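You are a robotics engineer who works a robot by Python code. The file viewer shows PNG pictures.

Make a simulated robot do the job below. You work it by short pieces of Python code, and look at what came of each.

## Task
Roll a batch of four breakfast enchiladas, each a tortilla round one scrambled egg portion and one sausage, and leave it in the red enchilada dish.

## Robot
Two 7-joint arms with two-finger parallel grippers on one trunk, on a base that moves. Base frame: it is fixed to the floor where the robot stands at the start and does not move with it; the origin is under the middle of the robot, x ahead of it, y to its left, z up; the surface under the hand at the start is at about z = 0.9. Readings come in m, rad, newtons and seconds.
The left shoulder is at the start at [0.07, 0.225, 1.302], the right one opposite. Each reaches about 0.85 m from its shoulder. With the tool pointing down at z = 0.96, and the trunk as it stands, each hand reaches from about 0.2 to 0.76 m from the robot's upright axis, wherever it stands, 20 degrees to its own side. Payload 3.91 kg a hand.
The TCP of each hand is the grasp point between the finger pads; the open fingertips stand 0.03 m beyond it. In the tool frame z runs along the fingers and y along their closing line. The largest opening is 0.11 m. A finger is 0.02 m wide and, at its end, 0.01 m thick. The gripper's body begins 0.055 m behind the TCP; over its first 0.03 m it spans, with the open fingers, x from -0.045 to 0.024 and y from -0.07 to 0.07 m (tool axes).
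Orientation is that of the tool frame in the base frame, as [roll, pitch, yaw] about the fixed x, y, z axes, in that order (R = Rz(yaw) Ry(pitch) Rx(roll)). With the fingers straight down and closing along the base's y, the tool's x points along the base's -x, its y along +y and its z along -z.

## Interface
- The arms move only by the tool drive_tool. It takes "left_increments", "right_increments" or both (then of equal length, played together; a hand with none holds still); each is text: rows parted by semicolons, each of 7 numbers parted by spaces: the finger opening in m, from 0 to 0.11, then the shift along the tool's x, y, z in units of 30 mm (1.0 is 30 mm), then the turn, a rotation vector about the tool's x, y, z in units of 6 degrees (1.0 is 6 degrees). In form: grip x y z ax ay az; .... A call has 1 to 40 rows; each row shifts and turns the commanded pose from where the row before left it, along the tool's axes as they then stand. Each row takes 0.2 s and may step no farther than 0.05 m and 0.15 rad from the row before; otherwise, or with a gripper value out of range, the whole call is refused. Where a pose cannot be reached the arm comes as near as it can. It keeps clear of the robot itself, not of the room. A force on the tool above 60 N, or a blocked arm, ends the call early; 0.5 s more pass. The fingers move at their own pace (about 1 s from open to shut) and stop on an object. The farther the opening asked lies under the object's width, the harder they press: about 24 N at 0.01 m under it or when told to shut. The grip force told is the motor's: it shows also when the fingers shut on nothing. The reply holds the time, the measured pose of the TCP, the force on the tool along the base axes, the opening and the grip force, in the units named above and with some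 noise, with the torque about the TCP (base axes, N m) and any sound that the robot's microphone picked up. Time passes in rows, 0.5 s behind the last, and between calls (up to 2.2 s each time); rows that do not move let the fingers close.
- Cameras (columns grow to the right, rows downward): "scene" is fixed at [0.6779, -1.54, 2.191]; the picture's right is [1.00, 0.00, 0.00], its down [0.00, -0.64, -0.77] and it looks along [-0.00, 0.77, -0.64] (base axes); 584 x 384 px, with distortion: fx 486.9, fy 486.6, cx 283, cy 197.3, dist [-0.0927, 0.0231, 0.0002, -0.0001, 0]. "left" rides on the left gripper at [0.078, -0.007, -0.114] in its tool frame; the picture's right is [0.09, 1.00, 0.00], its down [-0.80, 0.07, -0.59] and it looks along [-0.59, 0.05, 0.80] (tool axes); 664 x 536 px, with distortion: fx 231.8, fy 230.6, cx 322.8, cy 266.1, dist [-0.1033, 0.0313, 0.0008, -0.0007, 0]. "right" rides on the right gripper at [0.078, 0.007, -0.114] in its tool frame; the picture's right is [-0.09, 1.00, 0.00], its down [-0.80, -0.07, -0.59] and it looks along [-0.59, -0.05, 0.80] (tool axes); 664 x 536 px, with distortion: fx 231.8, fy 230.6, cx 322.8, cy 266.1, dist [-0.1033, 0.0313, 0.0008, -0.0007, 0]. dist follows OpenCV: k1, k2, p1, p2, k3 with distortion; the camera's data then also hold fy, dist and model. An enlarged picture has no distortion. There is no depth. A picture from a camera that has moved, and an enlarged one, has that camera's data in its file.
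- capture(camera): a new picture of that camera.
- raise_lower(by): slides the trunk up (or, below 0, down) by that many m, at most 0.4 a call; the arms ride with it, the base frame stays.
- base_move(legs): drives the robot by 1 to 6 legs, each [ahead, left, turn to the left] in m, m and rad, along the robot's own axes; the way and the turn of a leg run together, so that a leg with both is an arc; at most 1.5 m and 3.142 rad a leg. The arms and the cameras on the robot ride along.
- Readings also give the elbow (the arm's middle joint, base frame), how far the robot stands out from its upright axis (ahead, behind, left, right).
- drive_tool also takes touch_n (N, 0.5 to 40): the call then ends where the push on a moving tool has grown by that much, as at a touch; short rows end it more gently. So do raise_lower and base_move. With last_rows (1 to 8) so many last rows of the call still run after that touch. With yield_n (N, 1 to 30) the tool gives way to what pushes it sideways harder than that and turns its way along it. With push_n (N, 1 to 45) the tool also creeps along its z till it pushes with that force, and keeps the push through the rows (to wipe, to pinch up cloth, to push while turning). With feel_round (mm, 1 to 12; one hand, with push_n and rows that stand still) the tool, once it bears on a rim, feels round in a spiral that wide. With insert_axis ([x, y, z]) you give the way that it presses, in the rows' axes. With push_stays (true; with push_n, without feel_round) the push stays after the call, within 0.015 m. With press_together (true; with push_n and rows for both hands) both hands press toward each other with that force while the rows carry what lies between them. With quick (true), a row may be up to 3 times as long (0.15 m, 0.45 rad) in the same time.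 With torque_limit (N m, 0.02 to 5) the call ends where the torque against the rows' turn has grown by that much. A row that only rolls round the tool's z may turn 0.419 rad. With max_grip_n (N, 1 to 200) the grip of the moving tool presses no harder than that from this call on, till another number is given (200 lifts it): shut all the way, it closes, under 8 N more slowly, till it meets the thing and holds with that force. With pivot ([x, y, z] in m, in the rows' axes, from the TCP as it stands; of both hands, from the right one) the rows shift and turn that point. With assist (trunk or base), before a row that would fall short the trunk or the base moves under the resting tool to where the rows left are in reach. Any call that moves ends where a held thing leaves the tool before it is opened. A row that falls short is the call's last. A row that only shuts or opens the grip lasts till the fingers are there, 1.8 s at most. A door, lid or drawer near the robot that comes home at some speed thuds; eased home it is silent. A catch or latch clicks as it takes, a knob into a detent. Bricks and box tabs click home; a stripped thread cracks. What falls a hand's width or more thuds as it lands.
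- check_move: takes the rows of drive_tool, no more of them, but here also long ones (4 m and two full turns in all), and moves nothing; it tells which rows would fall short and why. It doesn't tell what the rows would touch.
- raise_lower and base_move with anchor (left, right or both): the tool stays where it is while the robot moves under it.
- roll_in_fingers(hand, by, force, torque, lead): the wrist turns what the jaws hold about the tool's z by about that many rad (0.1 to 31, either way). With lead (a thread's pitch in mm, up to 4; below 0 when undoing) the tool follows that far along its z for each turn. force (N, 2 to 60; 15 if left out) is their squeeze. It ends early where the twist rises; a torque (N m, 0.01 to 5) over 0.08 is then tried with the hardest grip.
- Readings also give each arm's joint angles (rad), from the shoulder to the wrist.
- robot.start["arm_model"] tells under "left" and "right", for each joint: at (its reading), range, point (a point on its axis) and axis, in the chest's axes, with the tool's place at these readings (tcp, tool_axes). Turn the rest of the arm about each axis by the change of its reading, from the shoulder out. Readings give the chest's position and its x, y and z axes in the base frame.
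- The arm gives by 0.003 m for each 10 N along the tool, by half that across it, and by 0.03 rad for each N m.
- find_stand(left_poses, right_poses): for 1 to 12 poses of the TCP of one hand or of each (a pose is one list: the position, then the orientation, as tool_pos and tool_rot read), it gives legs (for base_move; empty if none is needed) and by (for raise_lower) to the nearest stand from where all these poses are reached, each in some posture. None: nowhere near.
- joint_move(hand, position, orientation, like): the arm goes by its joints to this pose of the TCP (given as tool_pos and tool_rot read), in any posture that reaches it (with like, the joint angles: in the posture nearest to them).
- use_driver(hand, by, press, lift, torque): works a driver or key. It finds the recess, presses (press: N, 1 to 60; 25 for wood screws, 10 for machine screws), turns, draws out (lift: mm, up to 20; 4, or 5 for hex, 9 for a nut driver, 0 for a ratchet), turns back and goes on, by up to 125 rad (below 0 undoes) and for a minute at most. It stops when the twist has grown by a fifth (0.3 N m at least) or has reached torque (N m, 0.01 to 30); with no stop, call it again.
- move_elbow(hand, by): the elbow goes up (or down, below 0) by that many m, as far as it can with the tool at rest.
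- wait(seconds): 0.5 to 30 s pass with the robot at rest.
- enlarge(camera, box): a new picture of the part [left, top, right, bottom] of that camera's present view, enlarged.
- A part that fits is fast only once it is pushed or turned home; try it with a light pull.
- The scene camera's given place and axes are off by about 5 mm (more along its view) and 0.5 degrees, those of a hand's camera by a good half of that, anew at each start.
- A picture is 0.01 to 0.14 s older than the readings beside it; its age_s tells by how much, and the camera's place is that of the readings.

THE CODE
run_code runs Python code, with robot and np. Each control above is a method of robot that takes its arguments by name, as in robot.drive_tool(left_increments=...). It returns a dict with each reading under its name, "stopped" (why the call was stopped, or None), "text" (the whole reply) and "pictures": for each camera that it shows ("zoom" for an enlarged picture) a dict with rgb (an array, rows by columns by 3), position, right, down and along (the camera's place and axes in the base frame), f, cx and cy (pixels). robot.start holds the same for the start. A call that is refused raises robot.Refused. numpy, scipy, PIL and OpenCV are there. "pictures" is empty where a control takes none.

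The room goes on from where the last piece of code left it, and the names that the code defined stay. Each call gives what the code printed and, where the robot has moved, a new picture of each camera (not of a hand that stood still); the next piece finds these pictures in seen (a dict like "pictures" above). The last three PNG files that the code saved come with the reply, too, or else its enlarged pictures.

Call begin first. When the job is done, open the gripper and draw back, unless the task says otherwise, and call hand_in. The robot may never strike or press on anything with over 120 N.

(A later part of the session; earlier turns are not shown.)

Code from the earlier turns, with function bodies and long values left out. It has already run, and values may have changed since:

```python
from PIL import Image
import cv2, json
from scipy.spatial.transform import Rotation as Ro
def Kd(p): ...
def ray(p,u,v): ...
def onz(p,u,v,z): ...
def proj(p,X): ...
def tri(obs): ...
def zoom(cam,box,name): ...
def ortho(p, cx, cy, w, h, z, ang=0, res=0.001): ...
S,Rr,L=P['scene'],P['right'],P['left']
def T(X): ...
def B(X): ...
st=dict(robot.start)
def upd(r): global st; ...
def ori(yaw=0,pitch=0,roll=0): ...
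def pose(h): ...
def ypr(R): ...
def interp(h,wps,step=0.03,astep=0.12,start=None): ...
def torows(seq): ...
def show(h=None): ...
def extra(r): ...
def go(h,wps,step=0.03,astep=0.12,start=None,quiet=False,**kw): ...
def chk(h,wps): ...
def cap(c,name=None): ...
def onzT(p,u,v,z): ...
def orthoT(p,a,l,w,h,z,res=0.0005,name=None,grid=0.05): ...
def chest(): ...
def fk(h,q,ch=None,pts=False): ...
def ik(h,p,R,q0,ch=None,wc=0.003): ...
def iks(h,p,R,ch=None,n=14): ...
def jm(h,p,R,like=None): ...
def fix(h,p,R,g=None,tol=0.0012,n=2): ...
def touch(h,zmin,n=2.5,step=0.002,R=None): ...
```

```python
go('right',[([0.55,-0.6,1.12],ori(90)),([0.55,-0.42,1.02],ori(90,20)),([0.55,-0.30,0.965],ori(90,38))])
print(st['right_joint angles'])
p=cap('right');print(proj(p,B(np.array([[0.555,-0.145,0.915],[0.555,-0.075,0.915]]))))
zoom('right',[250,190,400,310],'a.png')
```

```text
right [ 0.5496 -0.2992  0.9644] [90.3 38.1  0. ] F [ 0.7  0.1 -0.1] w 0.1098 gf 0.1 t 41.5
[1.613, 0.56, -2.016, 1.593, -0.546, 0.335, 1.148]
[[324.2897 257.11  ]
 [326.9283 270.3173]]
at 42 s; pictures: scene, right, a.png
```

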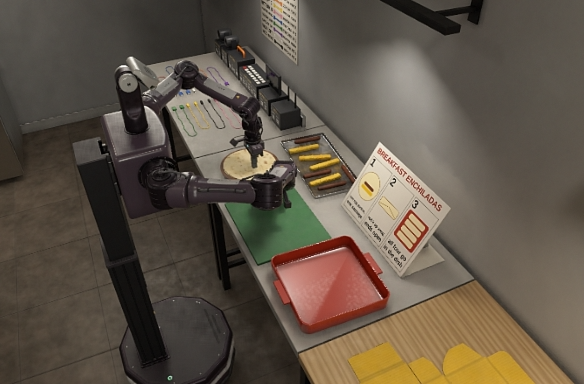

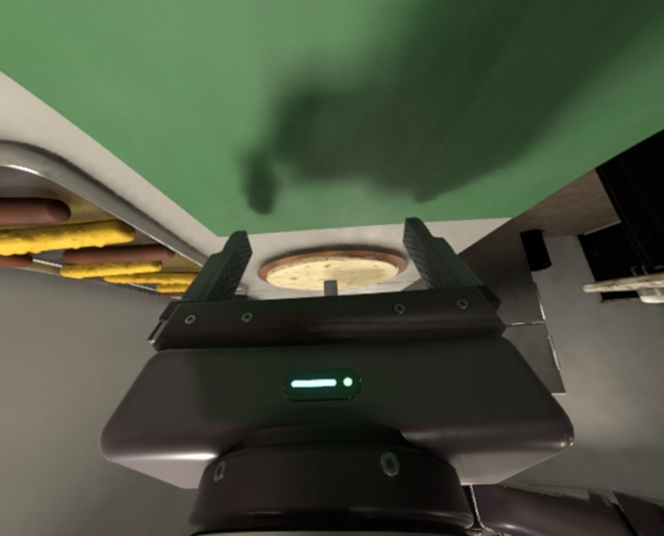

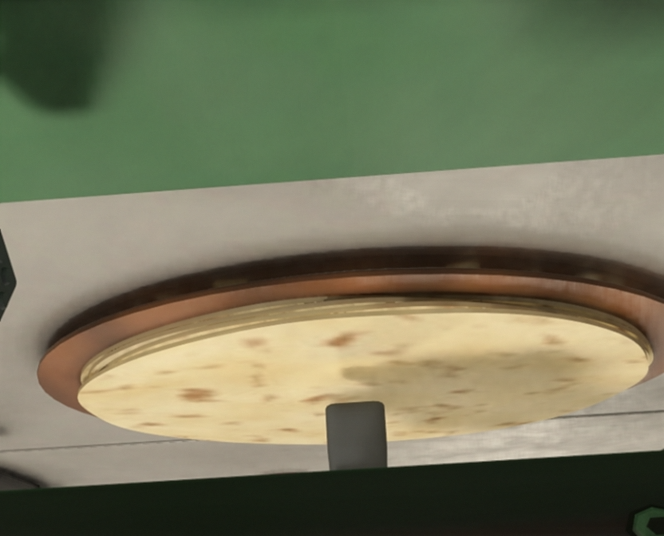

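```python
def look(cam,X,size,name,flip=None):
    p=cap(cam); H,W=p['rgb'].shape[:2]
    u,v=proj(p,B(np.array(X,float)))[0]
    w=size;h=size*H/W
    l=int(np.clip(u-w/2,0,W-w));t=int(np.clip(v-h/2,0,H-h))
    z=robot.enlarge(camera=cam,box=[l,t,int(l+w),int(t+h)])['pictures']['zoom']
    im=z['rgb']
    if flip is None: flip=cam!='scene'
    if flip: im=im[::-1,::-1]
    if name: Image.fromarray(im).save(name)
    return z
go('left',[([0.555,-0.08,0.952],ori(0))])
touch('left',0.94,2,0.001)
p,R=pose('left')
go('left',[(p+[0,-0.015,0],R)],step=0.002,push_n=1.5)
look('right',[0.555,-0.12,0.915],130,'a.png')
look('scene',[0.555,-0.06,0.915],90,'b.png')
```

```text
left [ 0.5559 -0.0819  0.9516] [0.2 0.1 0.1] F [ 0.8 -0.7 -0.7] w 0.0 gf 18.4 t 42.6
STOP stopped in row 7 (left hand): the force on the tool changed by as much as was asked; the commanded pose now lies on the row's line, as far along as the tool got []
left [ 0.5561 -0.0822  0.9464] [0.2 0.1 0.1] F [0.5 0.4 3.1] w 0.0 gf 19.0 t 44.9
left [ 0.5558 -0.0963  0.9475] [0.2 0.1 0.1] F [-0.4  1.1  1.6] w 0.0 gf 18.5 t 47.0
at 47 s; pictures: scene, left, a.png, b.png
```

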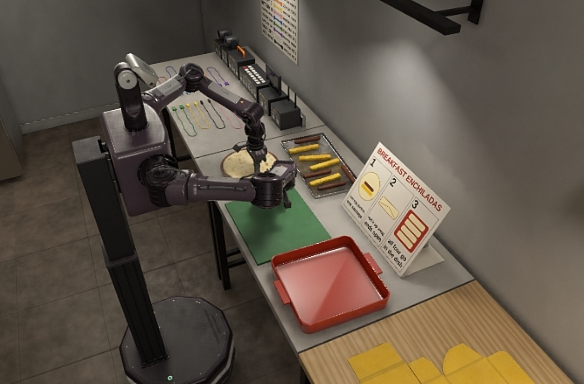

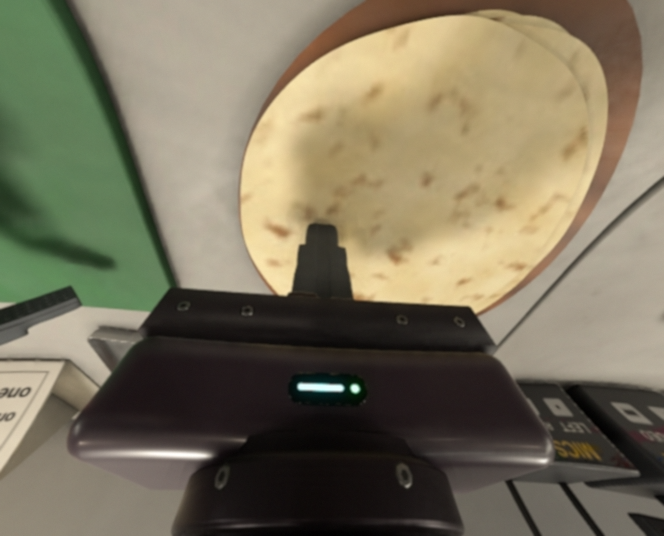

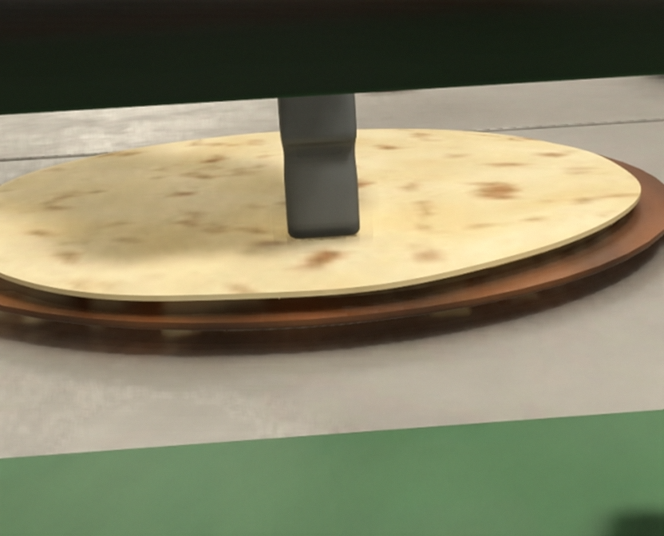

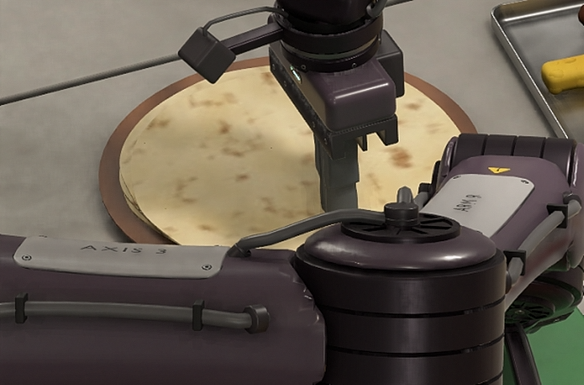

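```python
p,R=pose('left')
go('left',[(p+[0,-0.026,0],R)],step=0.003,push_n=1.5)
p,R=pose('left')
go('left',[(p+[0,0,0.02],R),([0.55,-0.02,1.06],ori(0))],step=0.02)
look('right',[0.555,-0.14,0.915],200,'a.png')
L3=cap('left')
orthoT(L3,0.56,-0.06,0.4,0.32,0.9165,0.0005,'b.png')
```

```text
left [ 0.5552 -0.1228  0.9468] [0.2 0.1 0.1] F [ 0.3 -0.   2.1] w 0.0 gf 18.7 t 49.1
left [ 0.5506 -0.0186  1.0606] [ 0.2  0.1 -0. ] F [ 0.   0.8 -0.3] w 0.0 gf 18.7 t 51.8
at 52 s; pictures: scene, left, a.png, b.png
```

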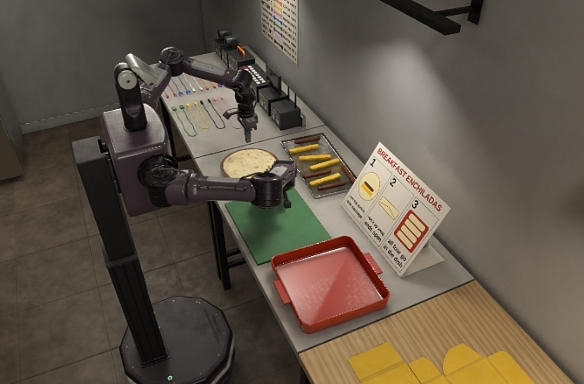

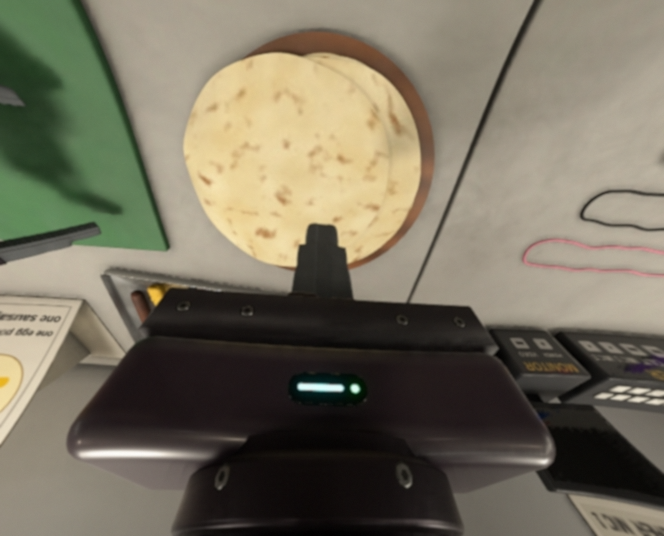

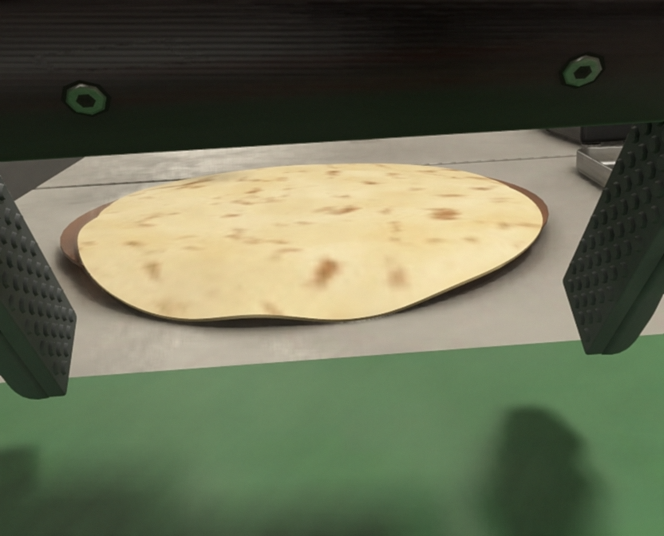

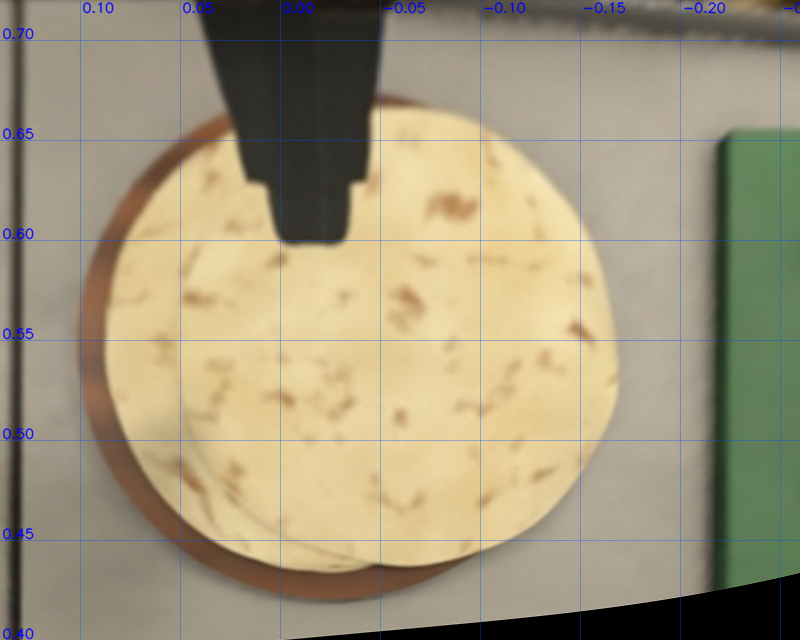

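```python
zr=look('right',[0.555,-0.165,0.908],110,'a.png')
zl=look('left',[0.555,-0.15,0.908],110,'b.png')
def uf(z,u,v):
    H,W=z['rgb'].shape[:2]; return (z,W-1-u,H-1-v)
```

```text
at 52 s; pictures: a.png, b.png
```

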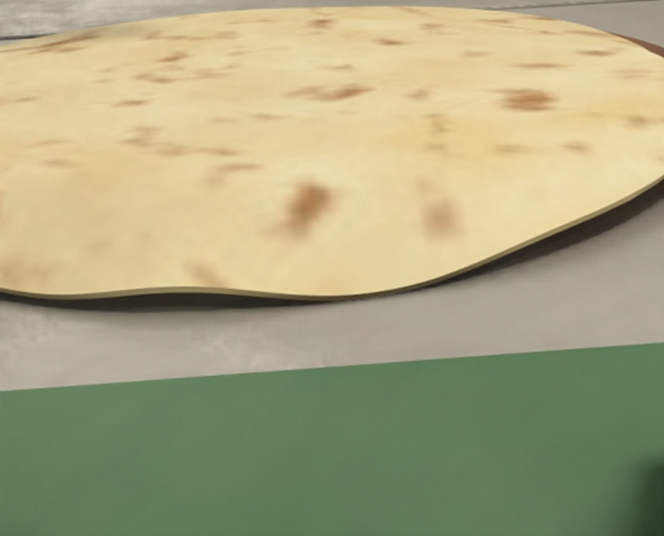

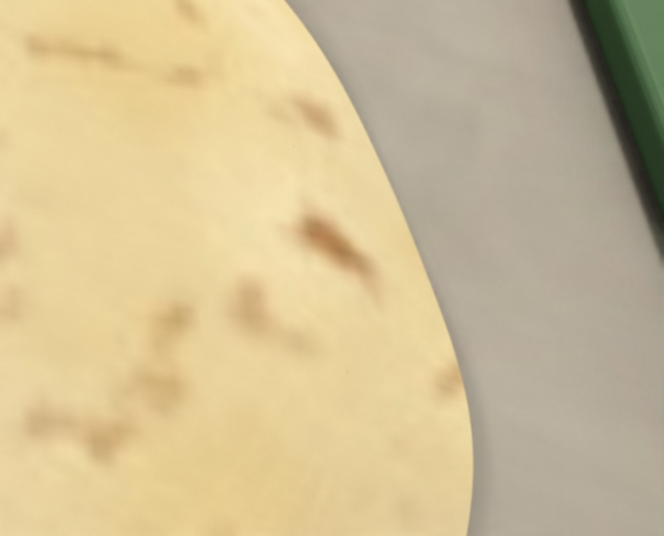

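```python
def triT(obs):
    X,e=tri(obs);return T(X),e
print(triT([uf(zr,310,202),uf(zl,326,238)]))
print(triT([uf(zr,440,217),uf(zl,316,118)]))
print(triT([uf(zr,206,275),uf(zl,450,378)]))
print(triT([uf(zr,140,141),uf(zl,160,388)]))
print(onzT(*uf(zr,340,297),0.902),onzT(*uf(zr,200,290),0.906))
# body widths in tool frame
pr=cap('right'); p,R=pose('right')
for uv,x in [((152,345),0.024),((505,330),0.024),((100,440),0.03),((573,430),0.03),((247,232),0.01),((405,218),0.01),((233,232),0.01)]:
    o,d=ray(pr,*uv); o=R.T@(T(o)-p); d=R.T@T(d); print(uv,o+d*(x-o[0])/d[0])
```

```text
(array([ 0.5542, -0.1489,  0.916 ]), [0.0014, 0.0014])
(array([ 0.581 , -0.154 ,  0.9122]), [0.001, 0.001])
(array([ 0.532 , -0.1704,  0.909 ]), [0.0015, 0.0015])
(array([ 0.5193, -0.1106,  0.9223]), [0.0047, 0.0047])
[ 0.557  -0.1706  0.902 ] [ 0.5291 -0.1714  0.906 ]
(152, 345) [ 0.024  -0.0491 -0.0753]
(505, 330) [ 0.024   0.0528 -0.0763]
(100, 440) [ 0.03   -0.0399 -0.1011]
(573, 430) [ 0.03    0.0462 -0.1013]
(247, 232) [ 0.01   -0.0497  0.0223]
(405, 218) [0.01   0.0551 0.025 ]
(233, 232) [ 0.01   -0.0602  0.0242]
at 52 s; pictures: none, as the robot has not moved
```

```python
def planeview(z,c,ex,ey,w,h,res=0.0005,name=None,grid=0.02,off=(0,0)):
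    # c,ex,ey in table frame; image right=ex, down=ey
    n,m=int(h/res),int(w/res)
    jj,ii=np.meshgrid(np.arange(m),np.arange(n))
    X=B(np.array(c)+((jj-m/2)*res+off[0])[...,None]*np.array(ex)+((ii-n/2)*res+off[1])[...,None]*np.array(ey))
    uv=proj(z,X.reshape(-1,3)).reshape(n,m,2).astype(np.float32)
    im=cv2.remap(z['rgb'],uv[...,0],uv[...,1],cv2.INTER_CUBIC)
    if grid:
        for k in range(-40,40):
            x=k*grid
            j=int(round(m/2+(x-off[0])/res)); i=int(round(n/2+(x-off[1])/res)); ov=im.copy()
            cv2.line(ov,(j,0),(j,n),(0,255,255),1);cv2.line(ov,(0,i),(m,i),(0,255,255),1); im=cv2.addWeighted(ov,.25,im,.75,0)
            cv2.putText(im,'%d'%round(x*1000),(j+1,11),0,0.38,(0,255,255),1,cv2.LINE_AA);cv2.putText(im,'%d'%round(x*1000),(1,i-1),0,0.38,(0,255,255),1,cv2.LINE_AA)
    if name: Image.fromarray(im).save(name)
    return im
pc=np.array([0.55,-0.5,1.05]); d=T(S['position'])-pc; d/=np.linalg.norm(d); print(d)
yaw=np.degrees(np.arctan2(-d[1],-d[0])); el=np.degrees(np.arcsin(d[2])); print(yaw,el)
Ra=ori(yaw,-el)
go('right',[([0.55,-0.40,1.06],ori(90,10),0.03),(pc,ori(yaw,-25))])
p,R=pose('right');z=look('scene',p-0.07*R[:,2],170,None)
planeview(z,p,R[:,1],R[:,2],0.26,0.3,0.0004,'a.png',off=(0,-0.09))
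go('right',[(pc,ori(yaw-90+180,0,0))])
p,R=pose('right');z=look('scene',p-0.07*R[:,2],170,None)
planeview(z,p,R[:,0],R[:,2],0.26,0.3,0.0004,'b.png',off=(0,-0.09));
```

```text
[-0.3255 -0.6804  0.6565]
64.43446551533468 41.03671174313634
right [ 0.5497 -0.5029  1.0514] [ 64.2 -25.1  -0.1] F [ 0.8 -0.1  0.3] w 0.0296 gf 0.1 t 54.8
right [ 0.5492 -0.4988  1.0491] [154.4  -0.1  -0.2] F [-0.1  0.7 -0.4] w 0.0296 gf 0.1 t 58.2
at 58 s; pictures: scene, right, a.png, b.png
```

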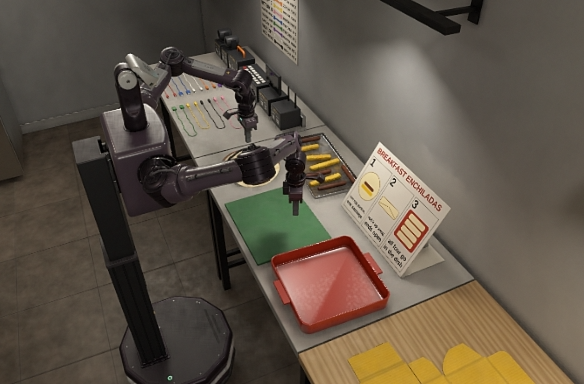

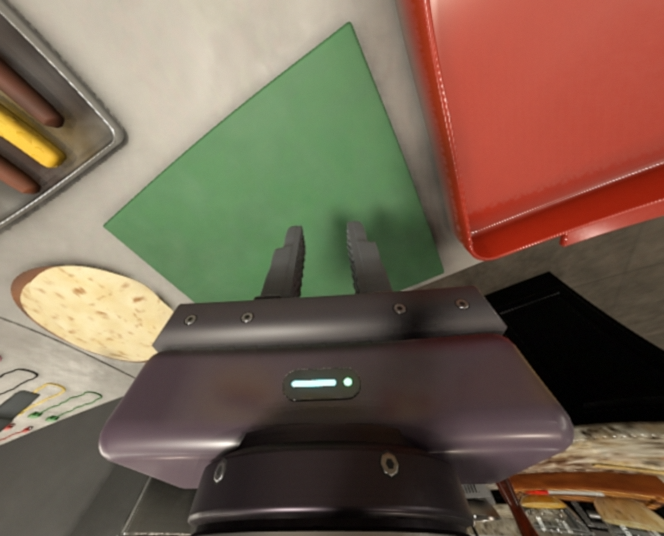

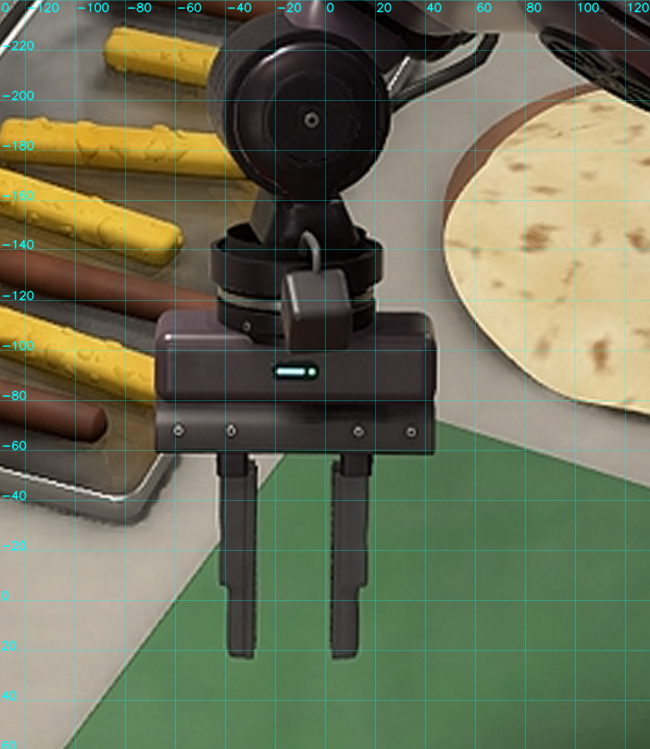

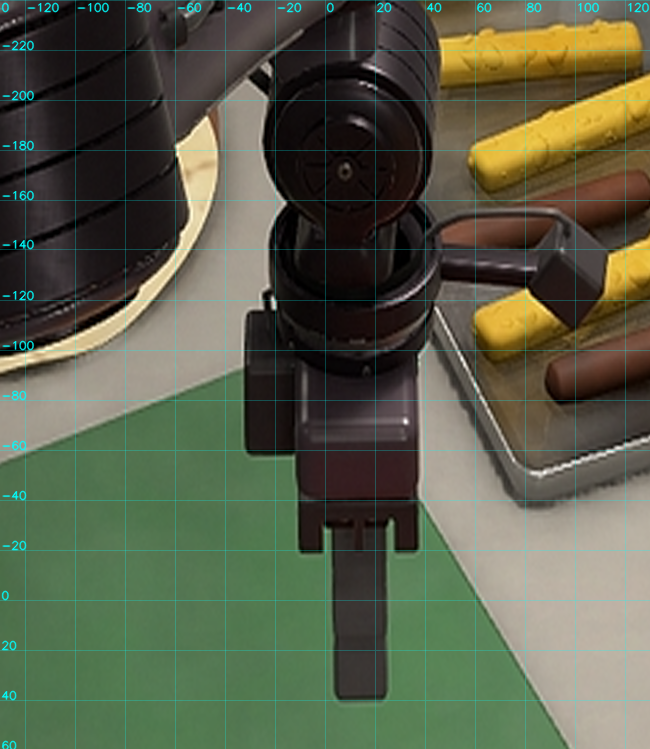

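```python
def o2(tilt=0,yaw=0,pitch=0):
    return ori(yaw,pitch,tilt)@Ro.from_euler('z',180,degrees=True).as_matrix()
qn=np.array([1.7,0.4,-2.05,1.5,-1.1,0.1,-0.4])
def ikp(h,p,R,ch=None):
    q,e,m=ik(h,np.array(p),R,qn,ch); print(h,p,q.round(2),round(e,4),round(m,2),'elb',fk(h,q,ch,True)[3].round(2)); return q
for l,t in [(-0.18,55),(-0.5,55),(-0.45,0),(-0.38,-45),(-0.8,0)]:
    print(t,end=' ');ikp('right',[0.53,l,0.94],o2(t))
for l,t in [(-0.2,-55),(-0.35,0),(-0.42,45),(-0.45,0),(0,0)]:
    print(t,end=' ');ikp('left',[0.53,l,0.94],o2(t))
go('left',[([0.555,0.0,0.953],ori(0))])
touch('left',0.94,2,0.001)
p,R=pose('left')
go('left',[(p+[0,0.013,0],R)],step=0.002,push_n=1.5)
p,R=pose('left')
go('left',[(p+[0,0,0.02],R),([0.55,-0.02,1.06],ori(0))],step=0.02)
L3=cap('left')
orthoT(L3,0.56,-0.06,0.4,0.32,0.9165,0.0005,'b.png');
```

```text
55 right [0.53, -0.18, 0.94] [ 0.99  0.37 -1.37  1.34 -0.71  0.17 -0.82] 0.0 0.75 elb [ 0.35 -0.61  1.15]
55 right [0.53, -0.5, 0.94] [ 1.09  1.03 -1.49  1.42 -0.82  0.7  -1.11] 0.0 0.65 elb [ 0.26 -0.77  1.22]
0 right [0.53, -0.45, 0.94] [ 1.68  0.53 -2.06  1.59 -1.13  0.09 -0.5 ] 0.0 0.33 elb [ 0.37 -0.66  1.32]
-45 right [0.53, -0.38, 0.94] [ 1.67 -0.4  -2.55  1.03 -1.47  0.43 -0.31] 0.0157 0.0 elb [ 0.37 -0.39  1.31]
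0 right [0.53, -0.8, 0.94] [ 1.58  1.1  -1.95  1.17 -1.23  0.15 -1.47] 0.0 0.24 elb [ 0.26 -0.78  1.3 ]
-55 left [0.53, -0.2, 0.94] [ 1.03  0.85 -1.41  1.49 -0.77  0.5  -0.97] 0.0 0.7 elb [0.28 0.14 1.2 ]
0 left [0.53, -0.35, 0.94] [ 1.63 -0.09 -2.04  1.17 -1.15  0.24 -0.28] 0.0001 0.31 elb [ 0.4  -0.12  1.31]
45 left [0.53, -0.42, 0.94] [ 1.56 -0.4  -2.05  0.92 -1.47  0.04 -0.31] 0.1101 0.0 elb [ 0.37 -0.21  1.29]
0 left [0.53, -0.45, 0.94] [ 1.35 -0.4  -1.59  0.59 -1.41 -0.17 -0.61] 0.0073 0.0 elb [ 0.36 -0.21  1.24]
0 left [0.53, 0, 0.94] [ 1.65  0.86 -2.02  1.55 -1.18  0.06 -0.89] 0.0 0.28 elb [0.31 0.14 1.31]
left [ 0.5547 -0.0008  0.9519] [-0.3 -0.2  0. ] F [-0.3 -0.3 -0.3] w 0.0 gf 18.7 t 59.5
STOP stopped in row 8 (left hand): the force on the tool changed by as much as was asked; the commanded pose now lies on the row's line, as far along as the tool got []
left [ 0.5534 -0.0017  0.9463] [-0.3 -0.1  0. ] F [ 0.3 -0.5  1.2] w 0.0 gf 18.6 t 62.1
left [0.5544 0.0113 0.9465] [-0.3 -0.1 -0. ] F [-0.3 -1.   0.6] w 0.0 gf 18.7 t 63.8
left [ 0.5505 -0.0203  1.0607] [ 0.2 -0.2 -0. ] F [0.2 0.7 0.8] w 0.0 gf 18.4 t 65.7
at 66 s; pictures: scene, b.png
```

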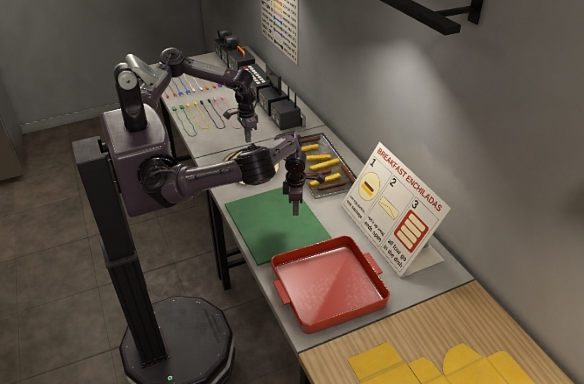

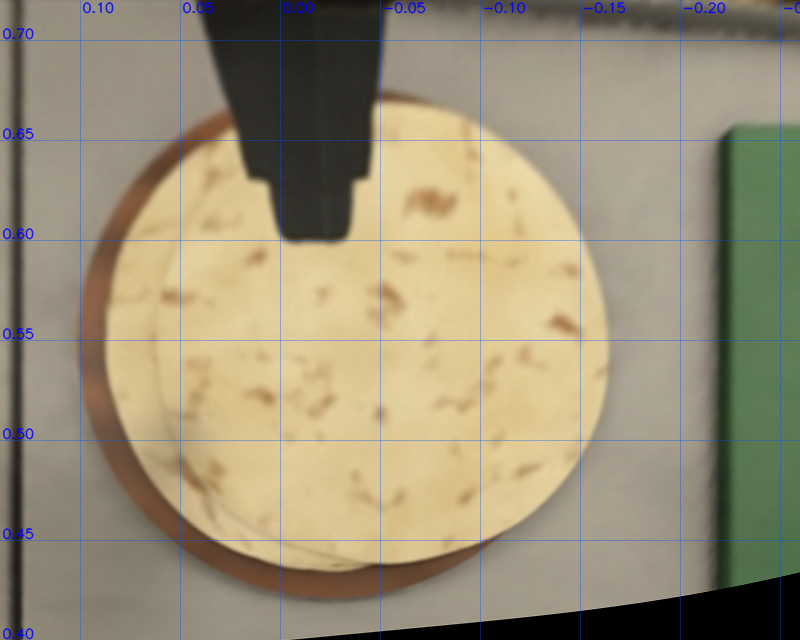

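```python
def zu(t):
    t=np.radians(t); return np.array([0,np.sin(t),-np.cos(t)]),np.array([0,np.cos(t),np.sin(t)])
def tcp_from_low(c,t,w):
    # c: inner tip corner of the lower finger
    z,u=zu(t); return np.array(c,float)-0.03*z+np.sign(t)*u*w/2
def tcp_from_tip(c,t):
    z,u=zu(t); return np.array(c,float)-0.03*z
ikp('left',[0.43,-0.13,0.965],ori(0,35))
chk('left',[([0.45,-0.1,1.03],ori(0,20),0.11),([0.43,-0.14,0.965],ori(0,35))])
chk('right',[([0.548,-0.35,1.03],o2(20)),(tcp_from_low([0.548,-0.185,0.925],55,0.035),o2(55))])
```

```text
left [0.43, -0.13, 0.965] [ 0.67  1.   -1.08  2.32 -1.23 -1.08  2.46] 0.0003 0.19 elb [0.22 0.17 1.17]
every row is in reach
every row is in reach
at 66 s; pictures: scene
```

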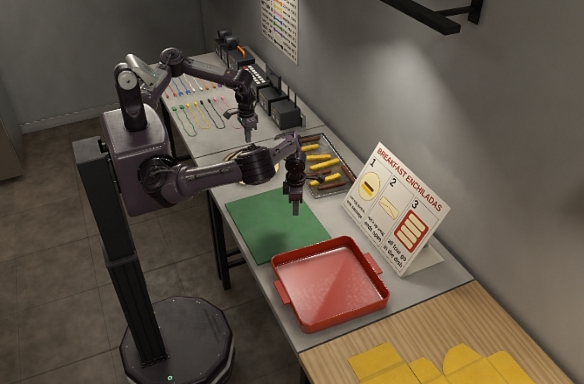

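```python
go('left',[([0.45,-0.1,1.03],ori(0,20),0.11),([0.43,-0.14,0.965],ori(0,35))])
go('right',[([0.548,-0.35,1.03],o2(20),0.035),(tcp_from_low([0.548,-0.185,0.925],55,0.035),o2(55))])
fix('right',tcp_from_low([0.548,-0.18,0.915],55,0.035),o2(55));show('right')
zl=look('left',[0.548,-0.165,0.92],130,'a.png')
zr=look('right',[0.548,-0.165,0.92],200,'b.png')
```

```text
left [ 0.4289 -0.1391  0.9623] [-0.1 35.1  0.3] F [-0.8  0.   0.1] w 0.1099 gf 0.0 t 68.3
right [ 0.5501 -0.1999  0.9573] [-179.7   -0.2  -54.9] F [-0.2 -0.4 -0.1] w 0.0346 gf 0.0 t 71.3
right [ 0.5478 -0.1953  0.9463] [179.8   0.3 -55.3] F [ 0.5  0.3 -0.4] w 0.0346 gf 0.0 t 72.6
at 73 s; pictures: scene, right, left, a.png, b.png
```

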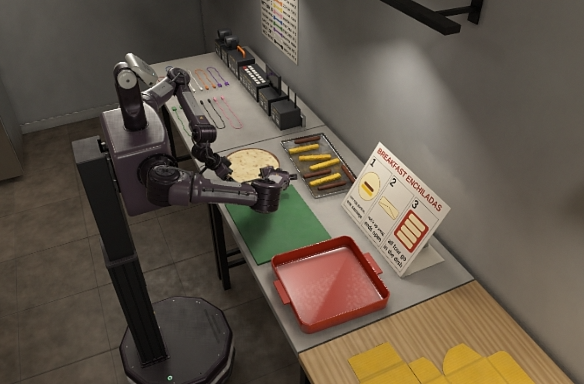

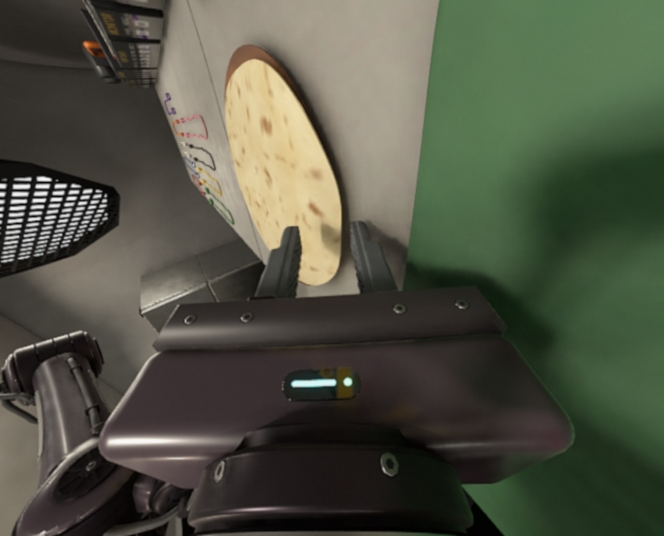

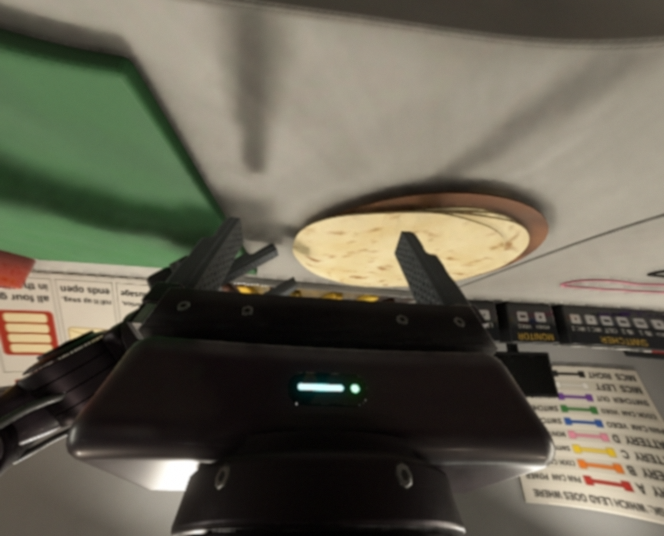

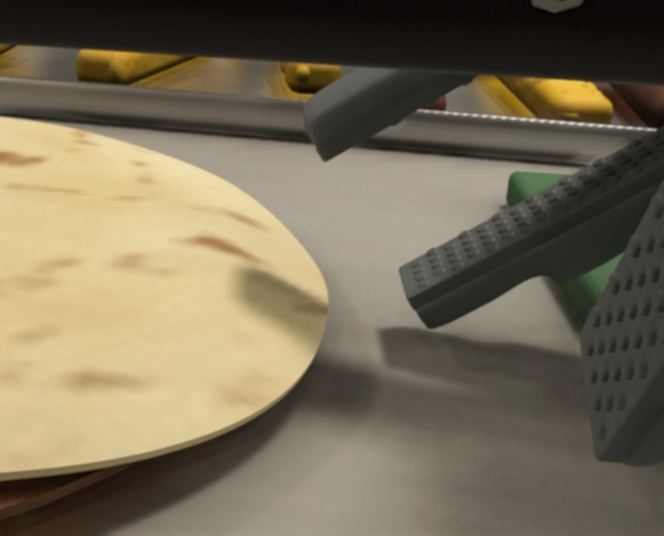

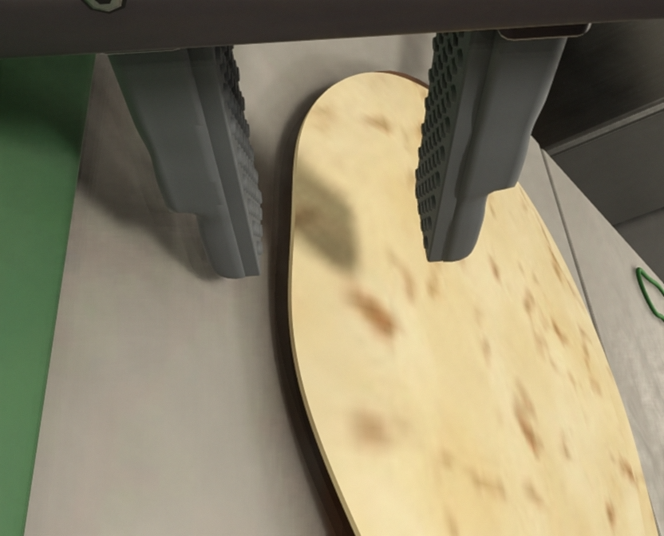

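```python
print('spot',triT([uf(zl,315,310),uf(zr,303,222)]))
print('spot2',triT([uf(zl,218,245),uf(zr,376,316)]))
print('tip far',triT([uf(zl,400,270),uf(zr,258,275)]))
print('tip up far',triT([uf(zl,325,160),uf(zr,428,261)]))
def low(h):
    p,R=pose(h);w=st[h+'_gripper_width'];y=R[:,1]*np.sign(R[2,1]);return p+0.03*R[:,2]-y*w/2
print(low('right'))
touch('right',0.93,2,0.001);print(low('right'))
zl=look('left',[0.548,-0.165,0.92],130,'a.png')
```

```text
spot (array([ 0.5356, -0.1639,  0.9127]), [0.0006, 0.0006])
spot2 (array([ 0.5556, -0.1419,  0.9181]), [0.0014, 0.0014])
tip far (array([ 0.5577, -0.1844,  0.9151]), [0.0006, 0.0006])
tip up far (array([ 0.5567, -0.1635,  0.9424]), [0.0012, 0.0012])
[ 0.5476 -0.1805  0.915 ]
STOP stopped in row 9 (right hand): the force on the tool changed by as much as was asked; the commanded pose now lies on the row's line, as far along as the tool got []
right [ 0.5472 -0.198   0.9404] [179.8   0.3 -55. ] F [-1.  -0.3 -0.9] w 0.0345 gf 0.0 t 75.4
[ 0.5471 -0.1833  0.9091]
at 75 s; pictures: scene, right, a.png
```

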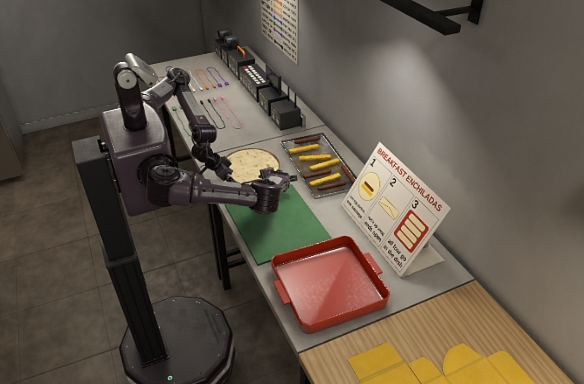

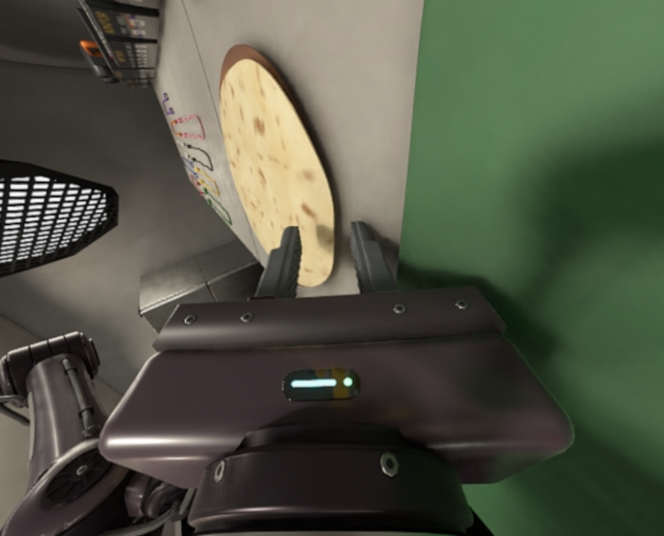

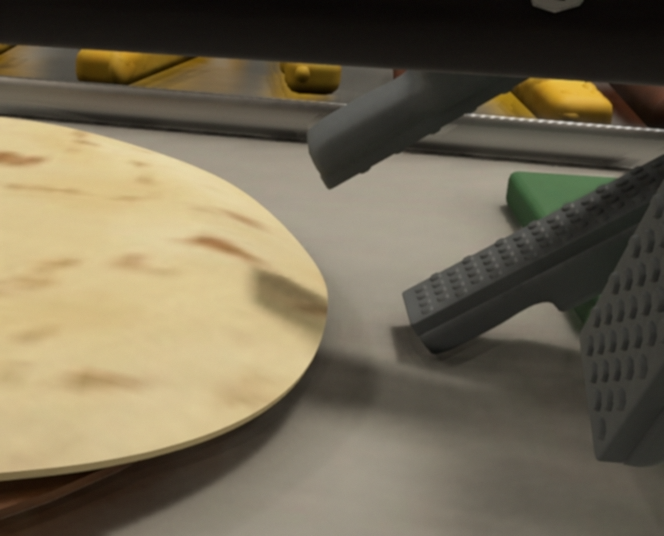

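```python
go('right',[(tcp_from_low([0.545,-0.178,0.913],45,0.035),o2(45))],step=0.005,astep=0.04)
fix('right',tcp_from_low([0.545,-0.176,0.911],45,0.035),o2(45))
touch('right',0.93,2,0.001);print(low('right'))
p,R=pose('right');c=low('right')
go('right',[(p+[0,-0.158-c[1],0.0003],R)],step=0.002,touch_n=3);print(low('right'))
zl=look('left',[0.548,-0.165,0.92],130,'a.png')
zr=look('right',[0.548,-0.165,0.92],160,'b.png')
```

```text
right [ 0.5451 -0.1878  0.9455] [-179.7    0.2  -45.2] F [ 0.6 -0.2 -0.4] w 0.0345 gf 0.0 t 76.8
STOP stopped in row 5 (right hand): the force on the tool changed by as much as was asked; the commanded pose now lies on the row's line, as far along as the tool got []
right [ 0.5456 -0.1853  0.9413] [179.8   0.2 -45.2] F [-0.1 -0.7  0.5] w 0.0345 gf 0.1 t 80.8
[ 0.5455 -0.1761  0.9079]
STOP stopped in row 9 (right hand): the force on the tool changed by as much as was asked; the commanded pose now lies on the row's line, as far along as the tool got []
right [ 0.5439 -0.1719  0.9401] [179.8   0.2 -45.2] F [0.1 0.1 0.3] w 0.0345 gf 0.0 t 83.2
[ 0.5438 -0.1627  0.9067]
at 83 s; pictures: scene, right, a.png, b.png
```

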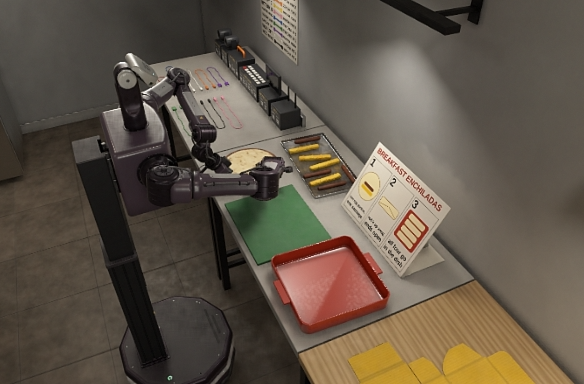

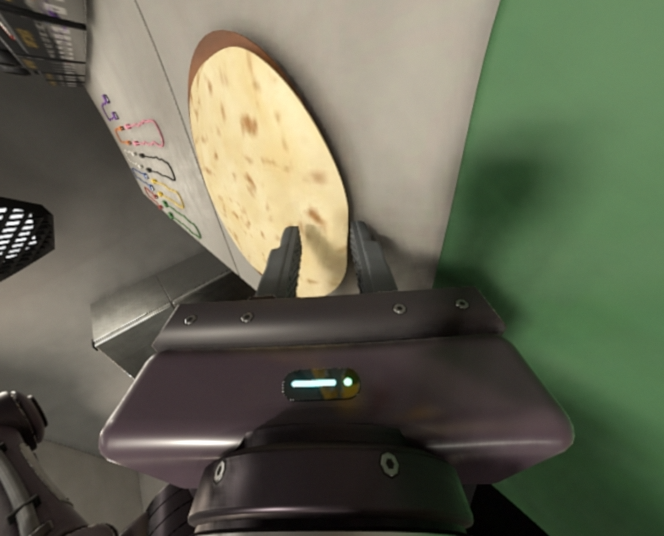

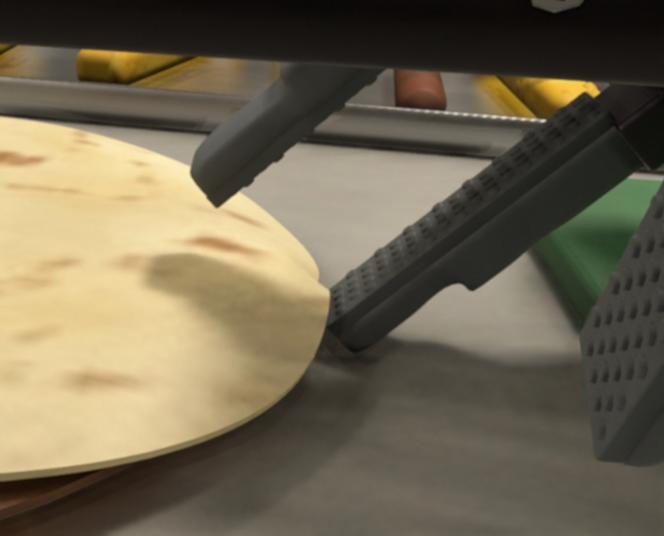

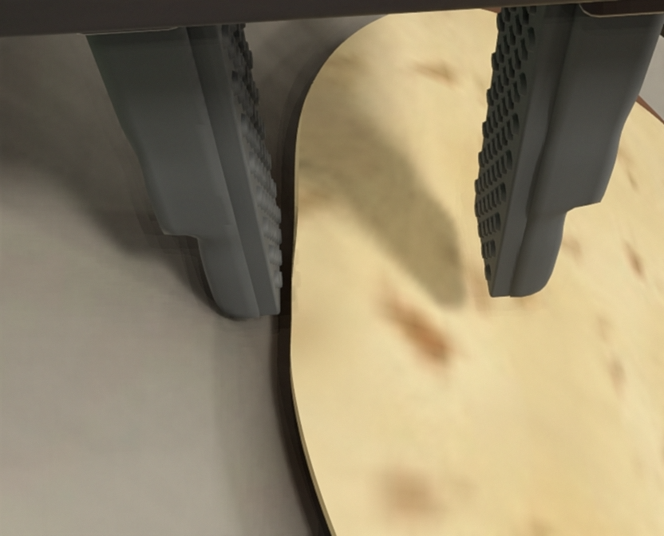

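```python
R45=o2(45)
go('right',[(tcp_from_low([0.545,-0.160,0.911],45,0.035),R45),(tcp_from_low([0.545,-0.154,0.917],45,0.035),R45),(tcp_from_low([0.545,-0.146,0.923],45,0.035),R45)],step=0.002,touch_n=4);print(low('right'))
zl=look('left',[0.548,-0.155,0.92],130,'a.png')
zr=look('right',[0.548,-0.155,0.92],160,'b.png')
```

```text
right [ 0.5452 -0.1549  0.9579] [-179.8   -0.2  -45. ] F [-0.1  0.1 -0.5] w 0.0345 gf 0.2 t 86.2
[ 0.5453 -0.1459  0.9245]
at 86 s; pictures: scene, right, a.png, b.png
```

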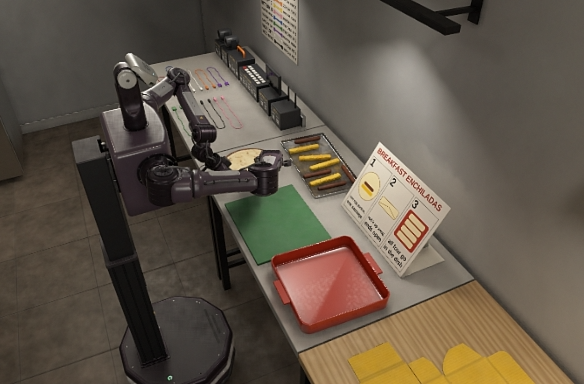

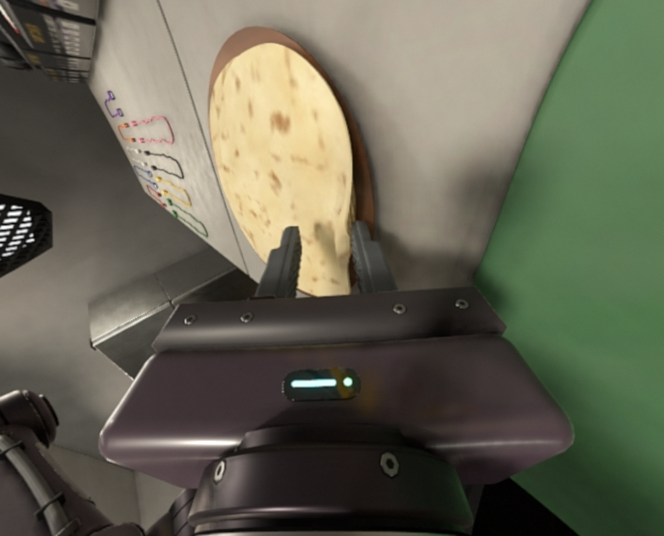

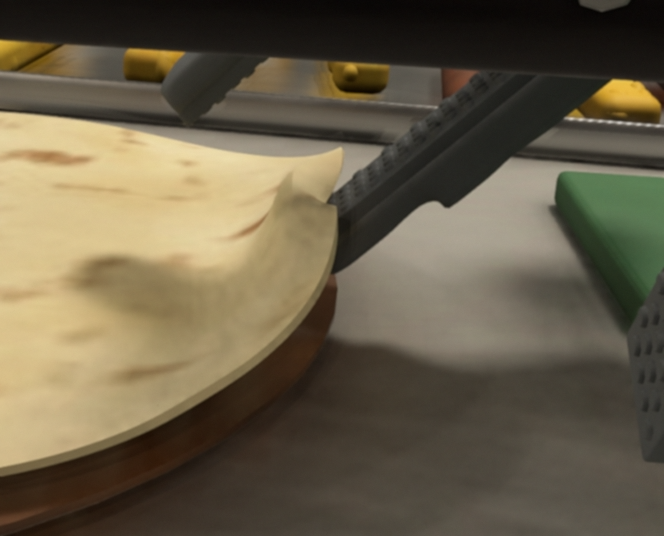

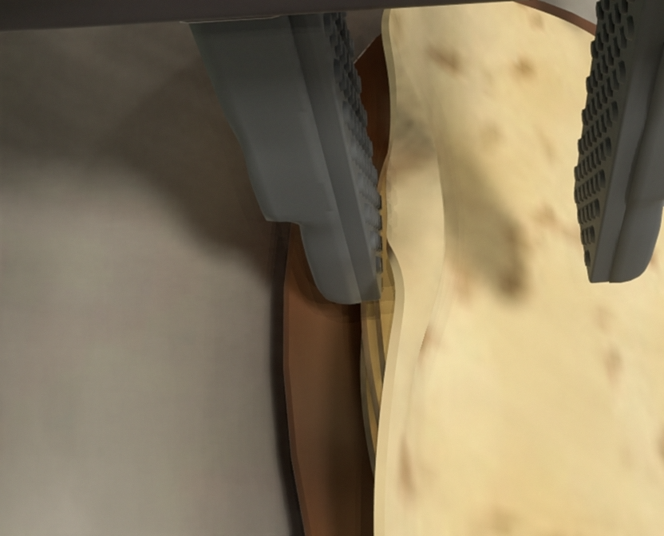

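```python
wp=[(tcp_from_low([0.545,-0.146,0.9245+0.002*k/5],t,0.035),o2(t)) for k,t in enumerate([49,53,57,61,65])]
go('right',wp,step=0.004,astep=0.04,touch_n=4);print(low('right'))
zl=look('left',[0.548,-0.155,0.92],130,'a.png')
zr=look('right',[0.548,-0.155,0.92],160,'b.png')
```

```text
right [ 0.5462 -0.1634  0.954 ] [180.    0.1 -64.5] F [-0.6  1.3  0.7] w 0.0345 gf 0.0 t 88.8
[ 0.5462 -0.1437  0.9255]
at 89 s; pictures: scene, right, a.png, b.png
```

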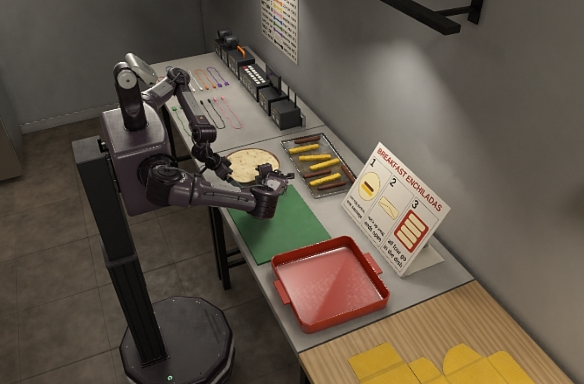

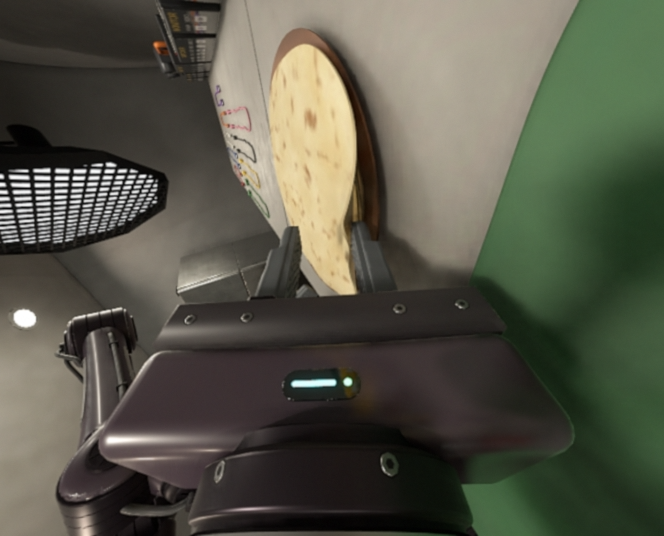

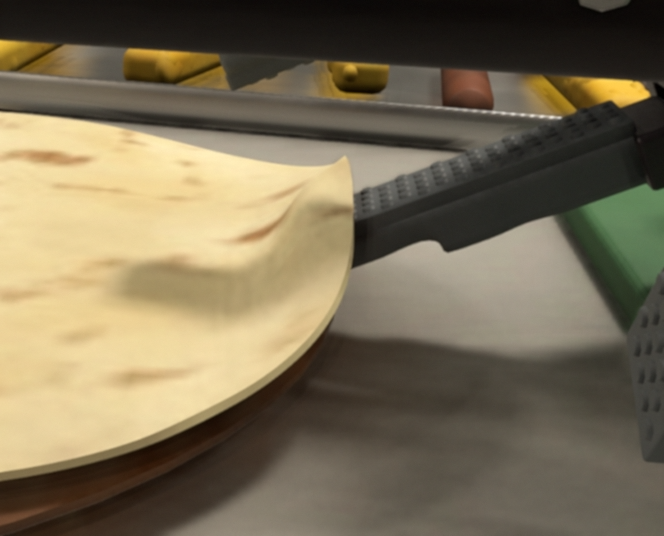

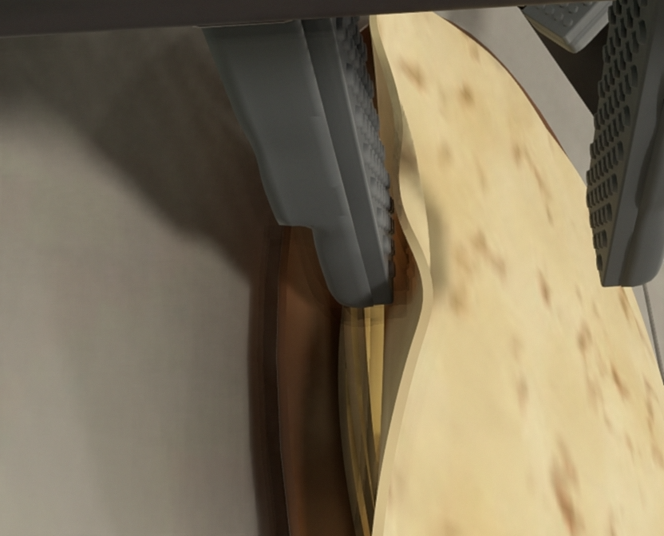

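```python
R65=o2(65)
go('right',[(tcp_from_low([0.545,-0.136,0.927],65,0.035),R65)],step=0.002,touch_n=4);print(low('right'))
zl=look('left',[0.548,-0.15,0.92],130,'c.png')
wp=[(tcp_from_low([0.545,-0.136,0.927],65,w),R65,w) for w in [0.03,0.025,0.02,0.015,0.01]]+[(None,None,0.01,2)]
go('right',wp)
go('right',[(tcp_from_low([0.545,-0.136,0.928],65,0.002),R65,0.0),(None,None,0.0,5)],max_grip_n=10)
zl=look('left',[0.548,-0.15,0.92],130,'a.png')
zr=look('right',[0.548,-0.15,0.93],160,'b.png')
```

```text
right [ 0.5442 -0.1572  0.956 ] [180.   -0.  -65.1] F [-0.8  0.8  0.9] w 0.0345 gf 0.1 t 90.1
[ 0.5442 -0.1373  0.9277]
right [ 0.5464 -0.1602  0.9434] [-179.9   -0.1  -65.2] F [-0.2 -0.1 -1.8] w 0.0095 gf 0.0 t 91.8
right [ 0.544  -0.1637  0.9429] [179.9   0.3 -65.2] F [0.7 0.5 0.1] w 0.0019 gf 9.8 t 93.3
at 93 s; pictures: scene, right, c.png, a.png, b.png
```

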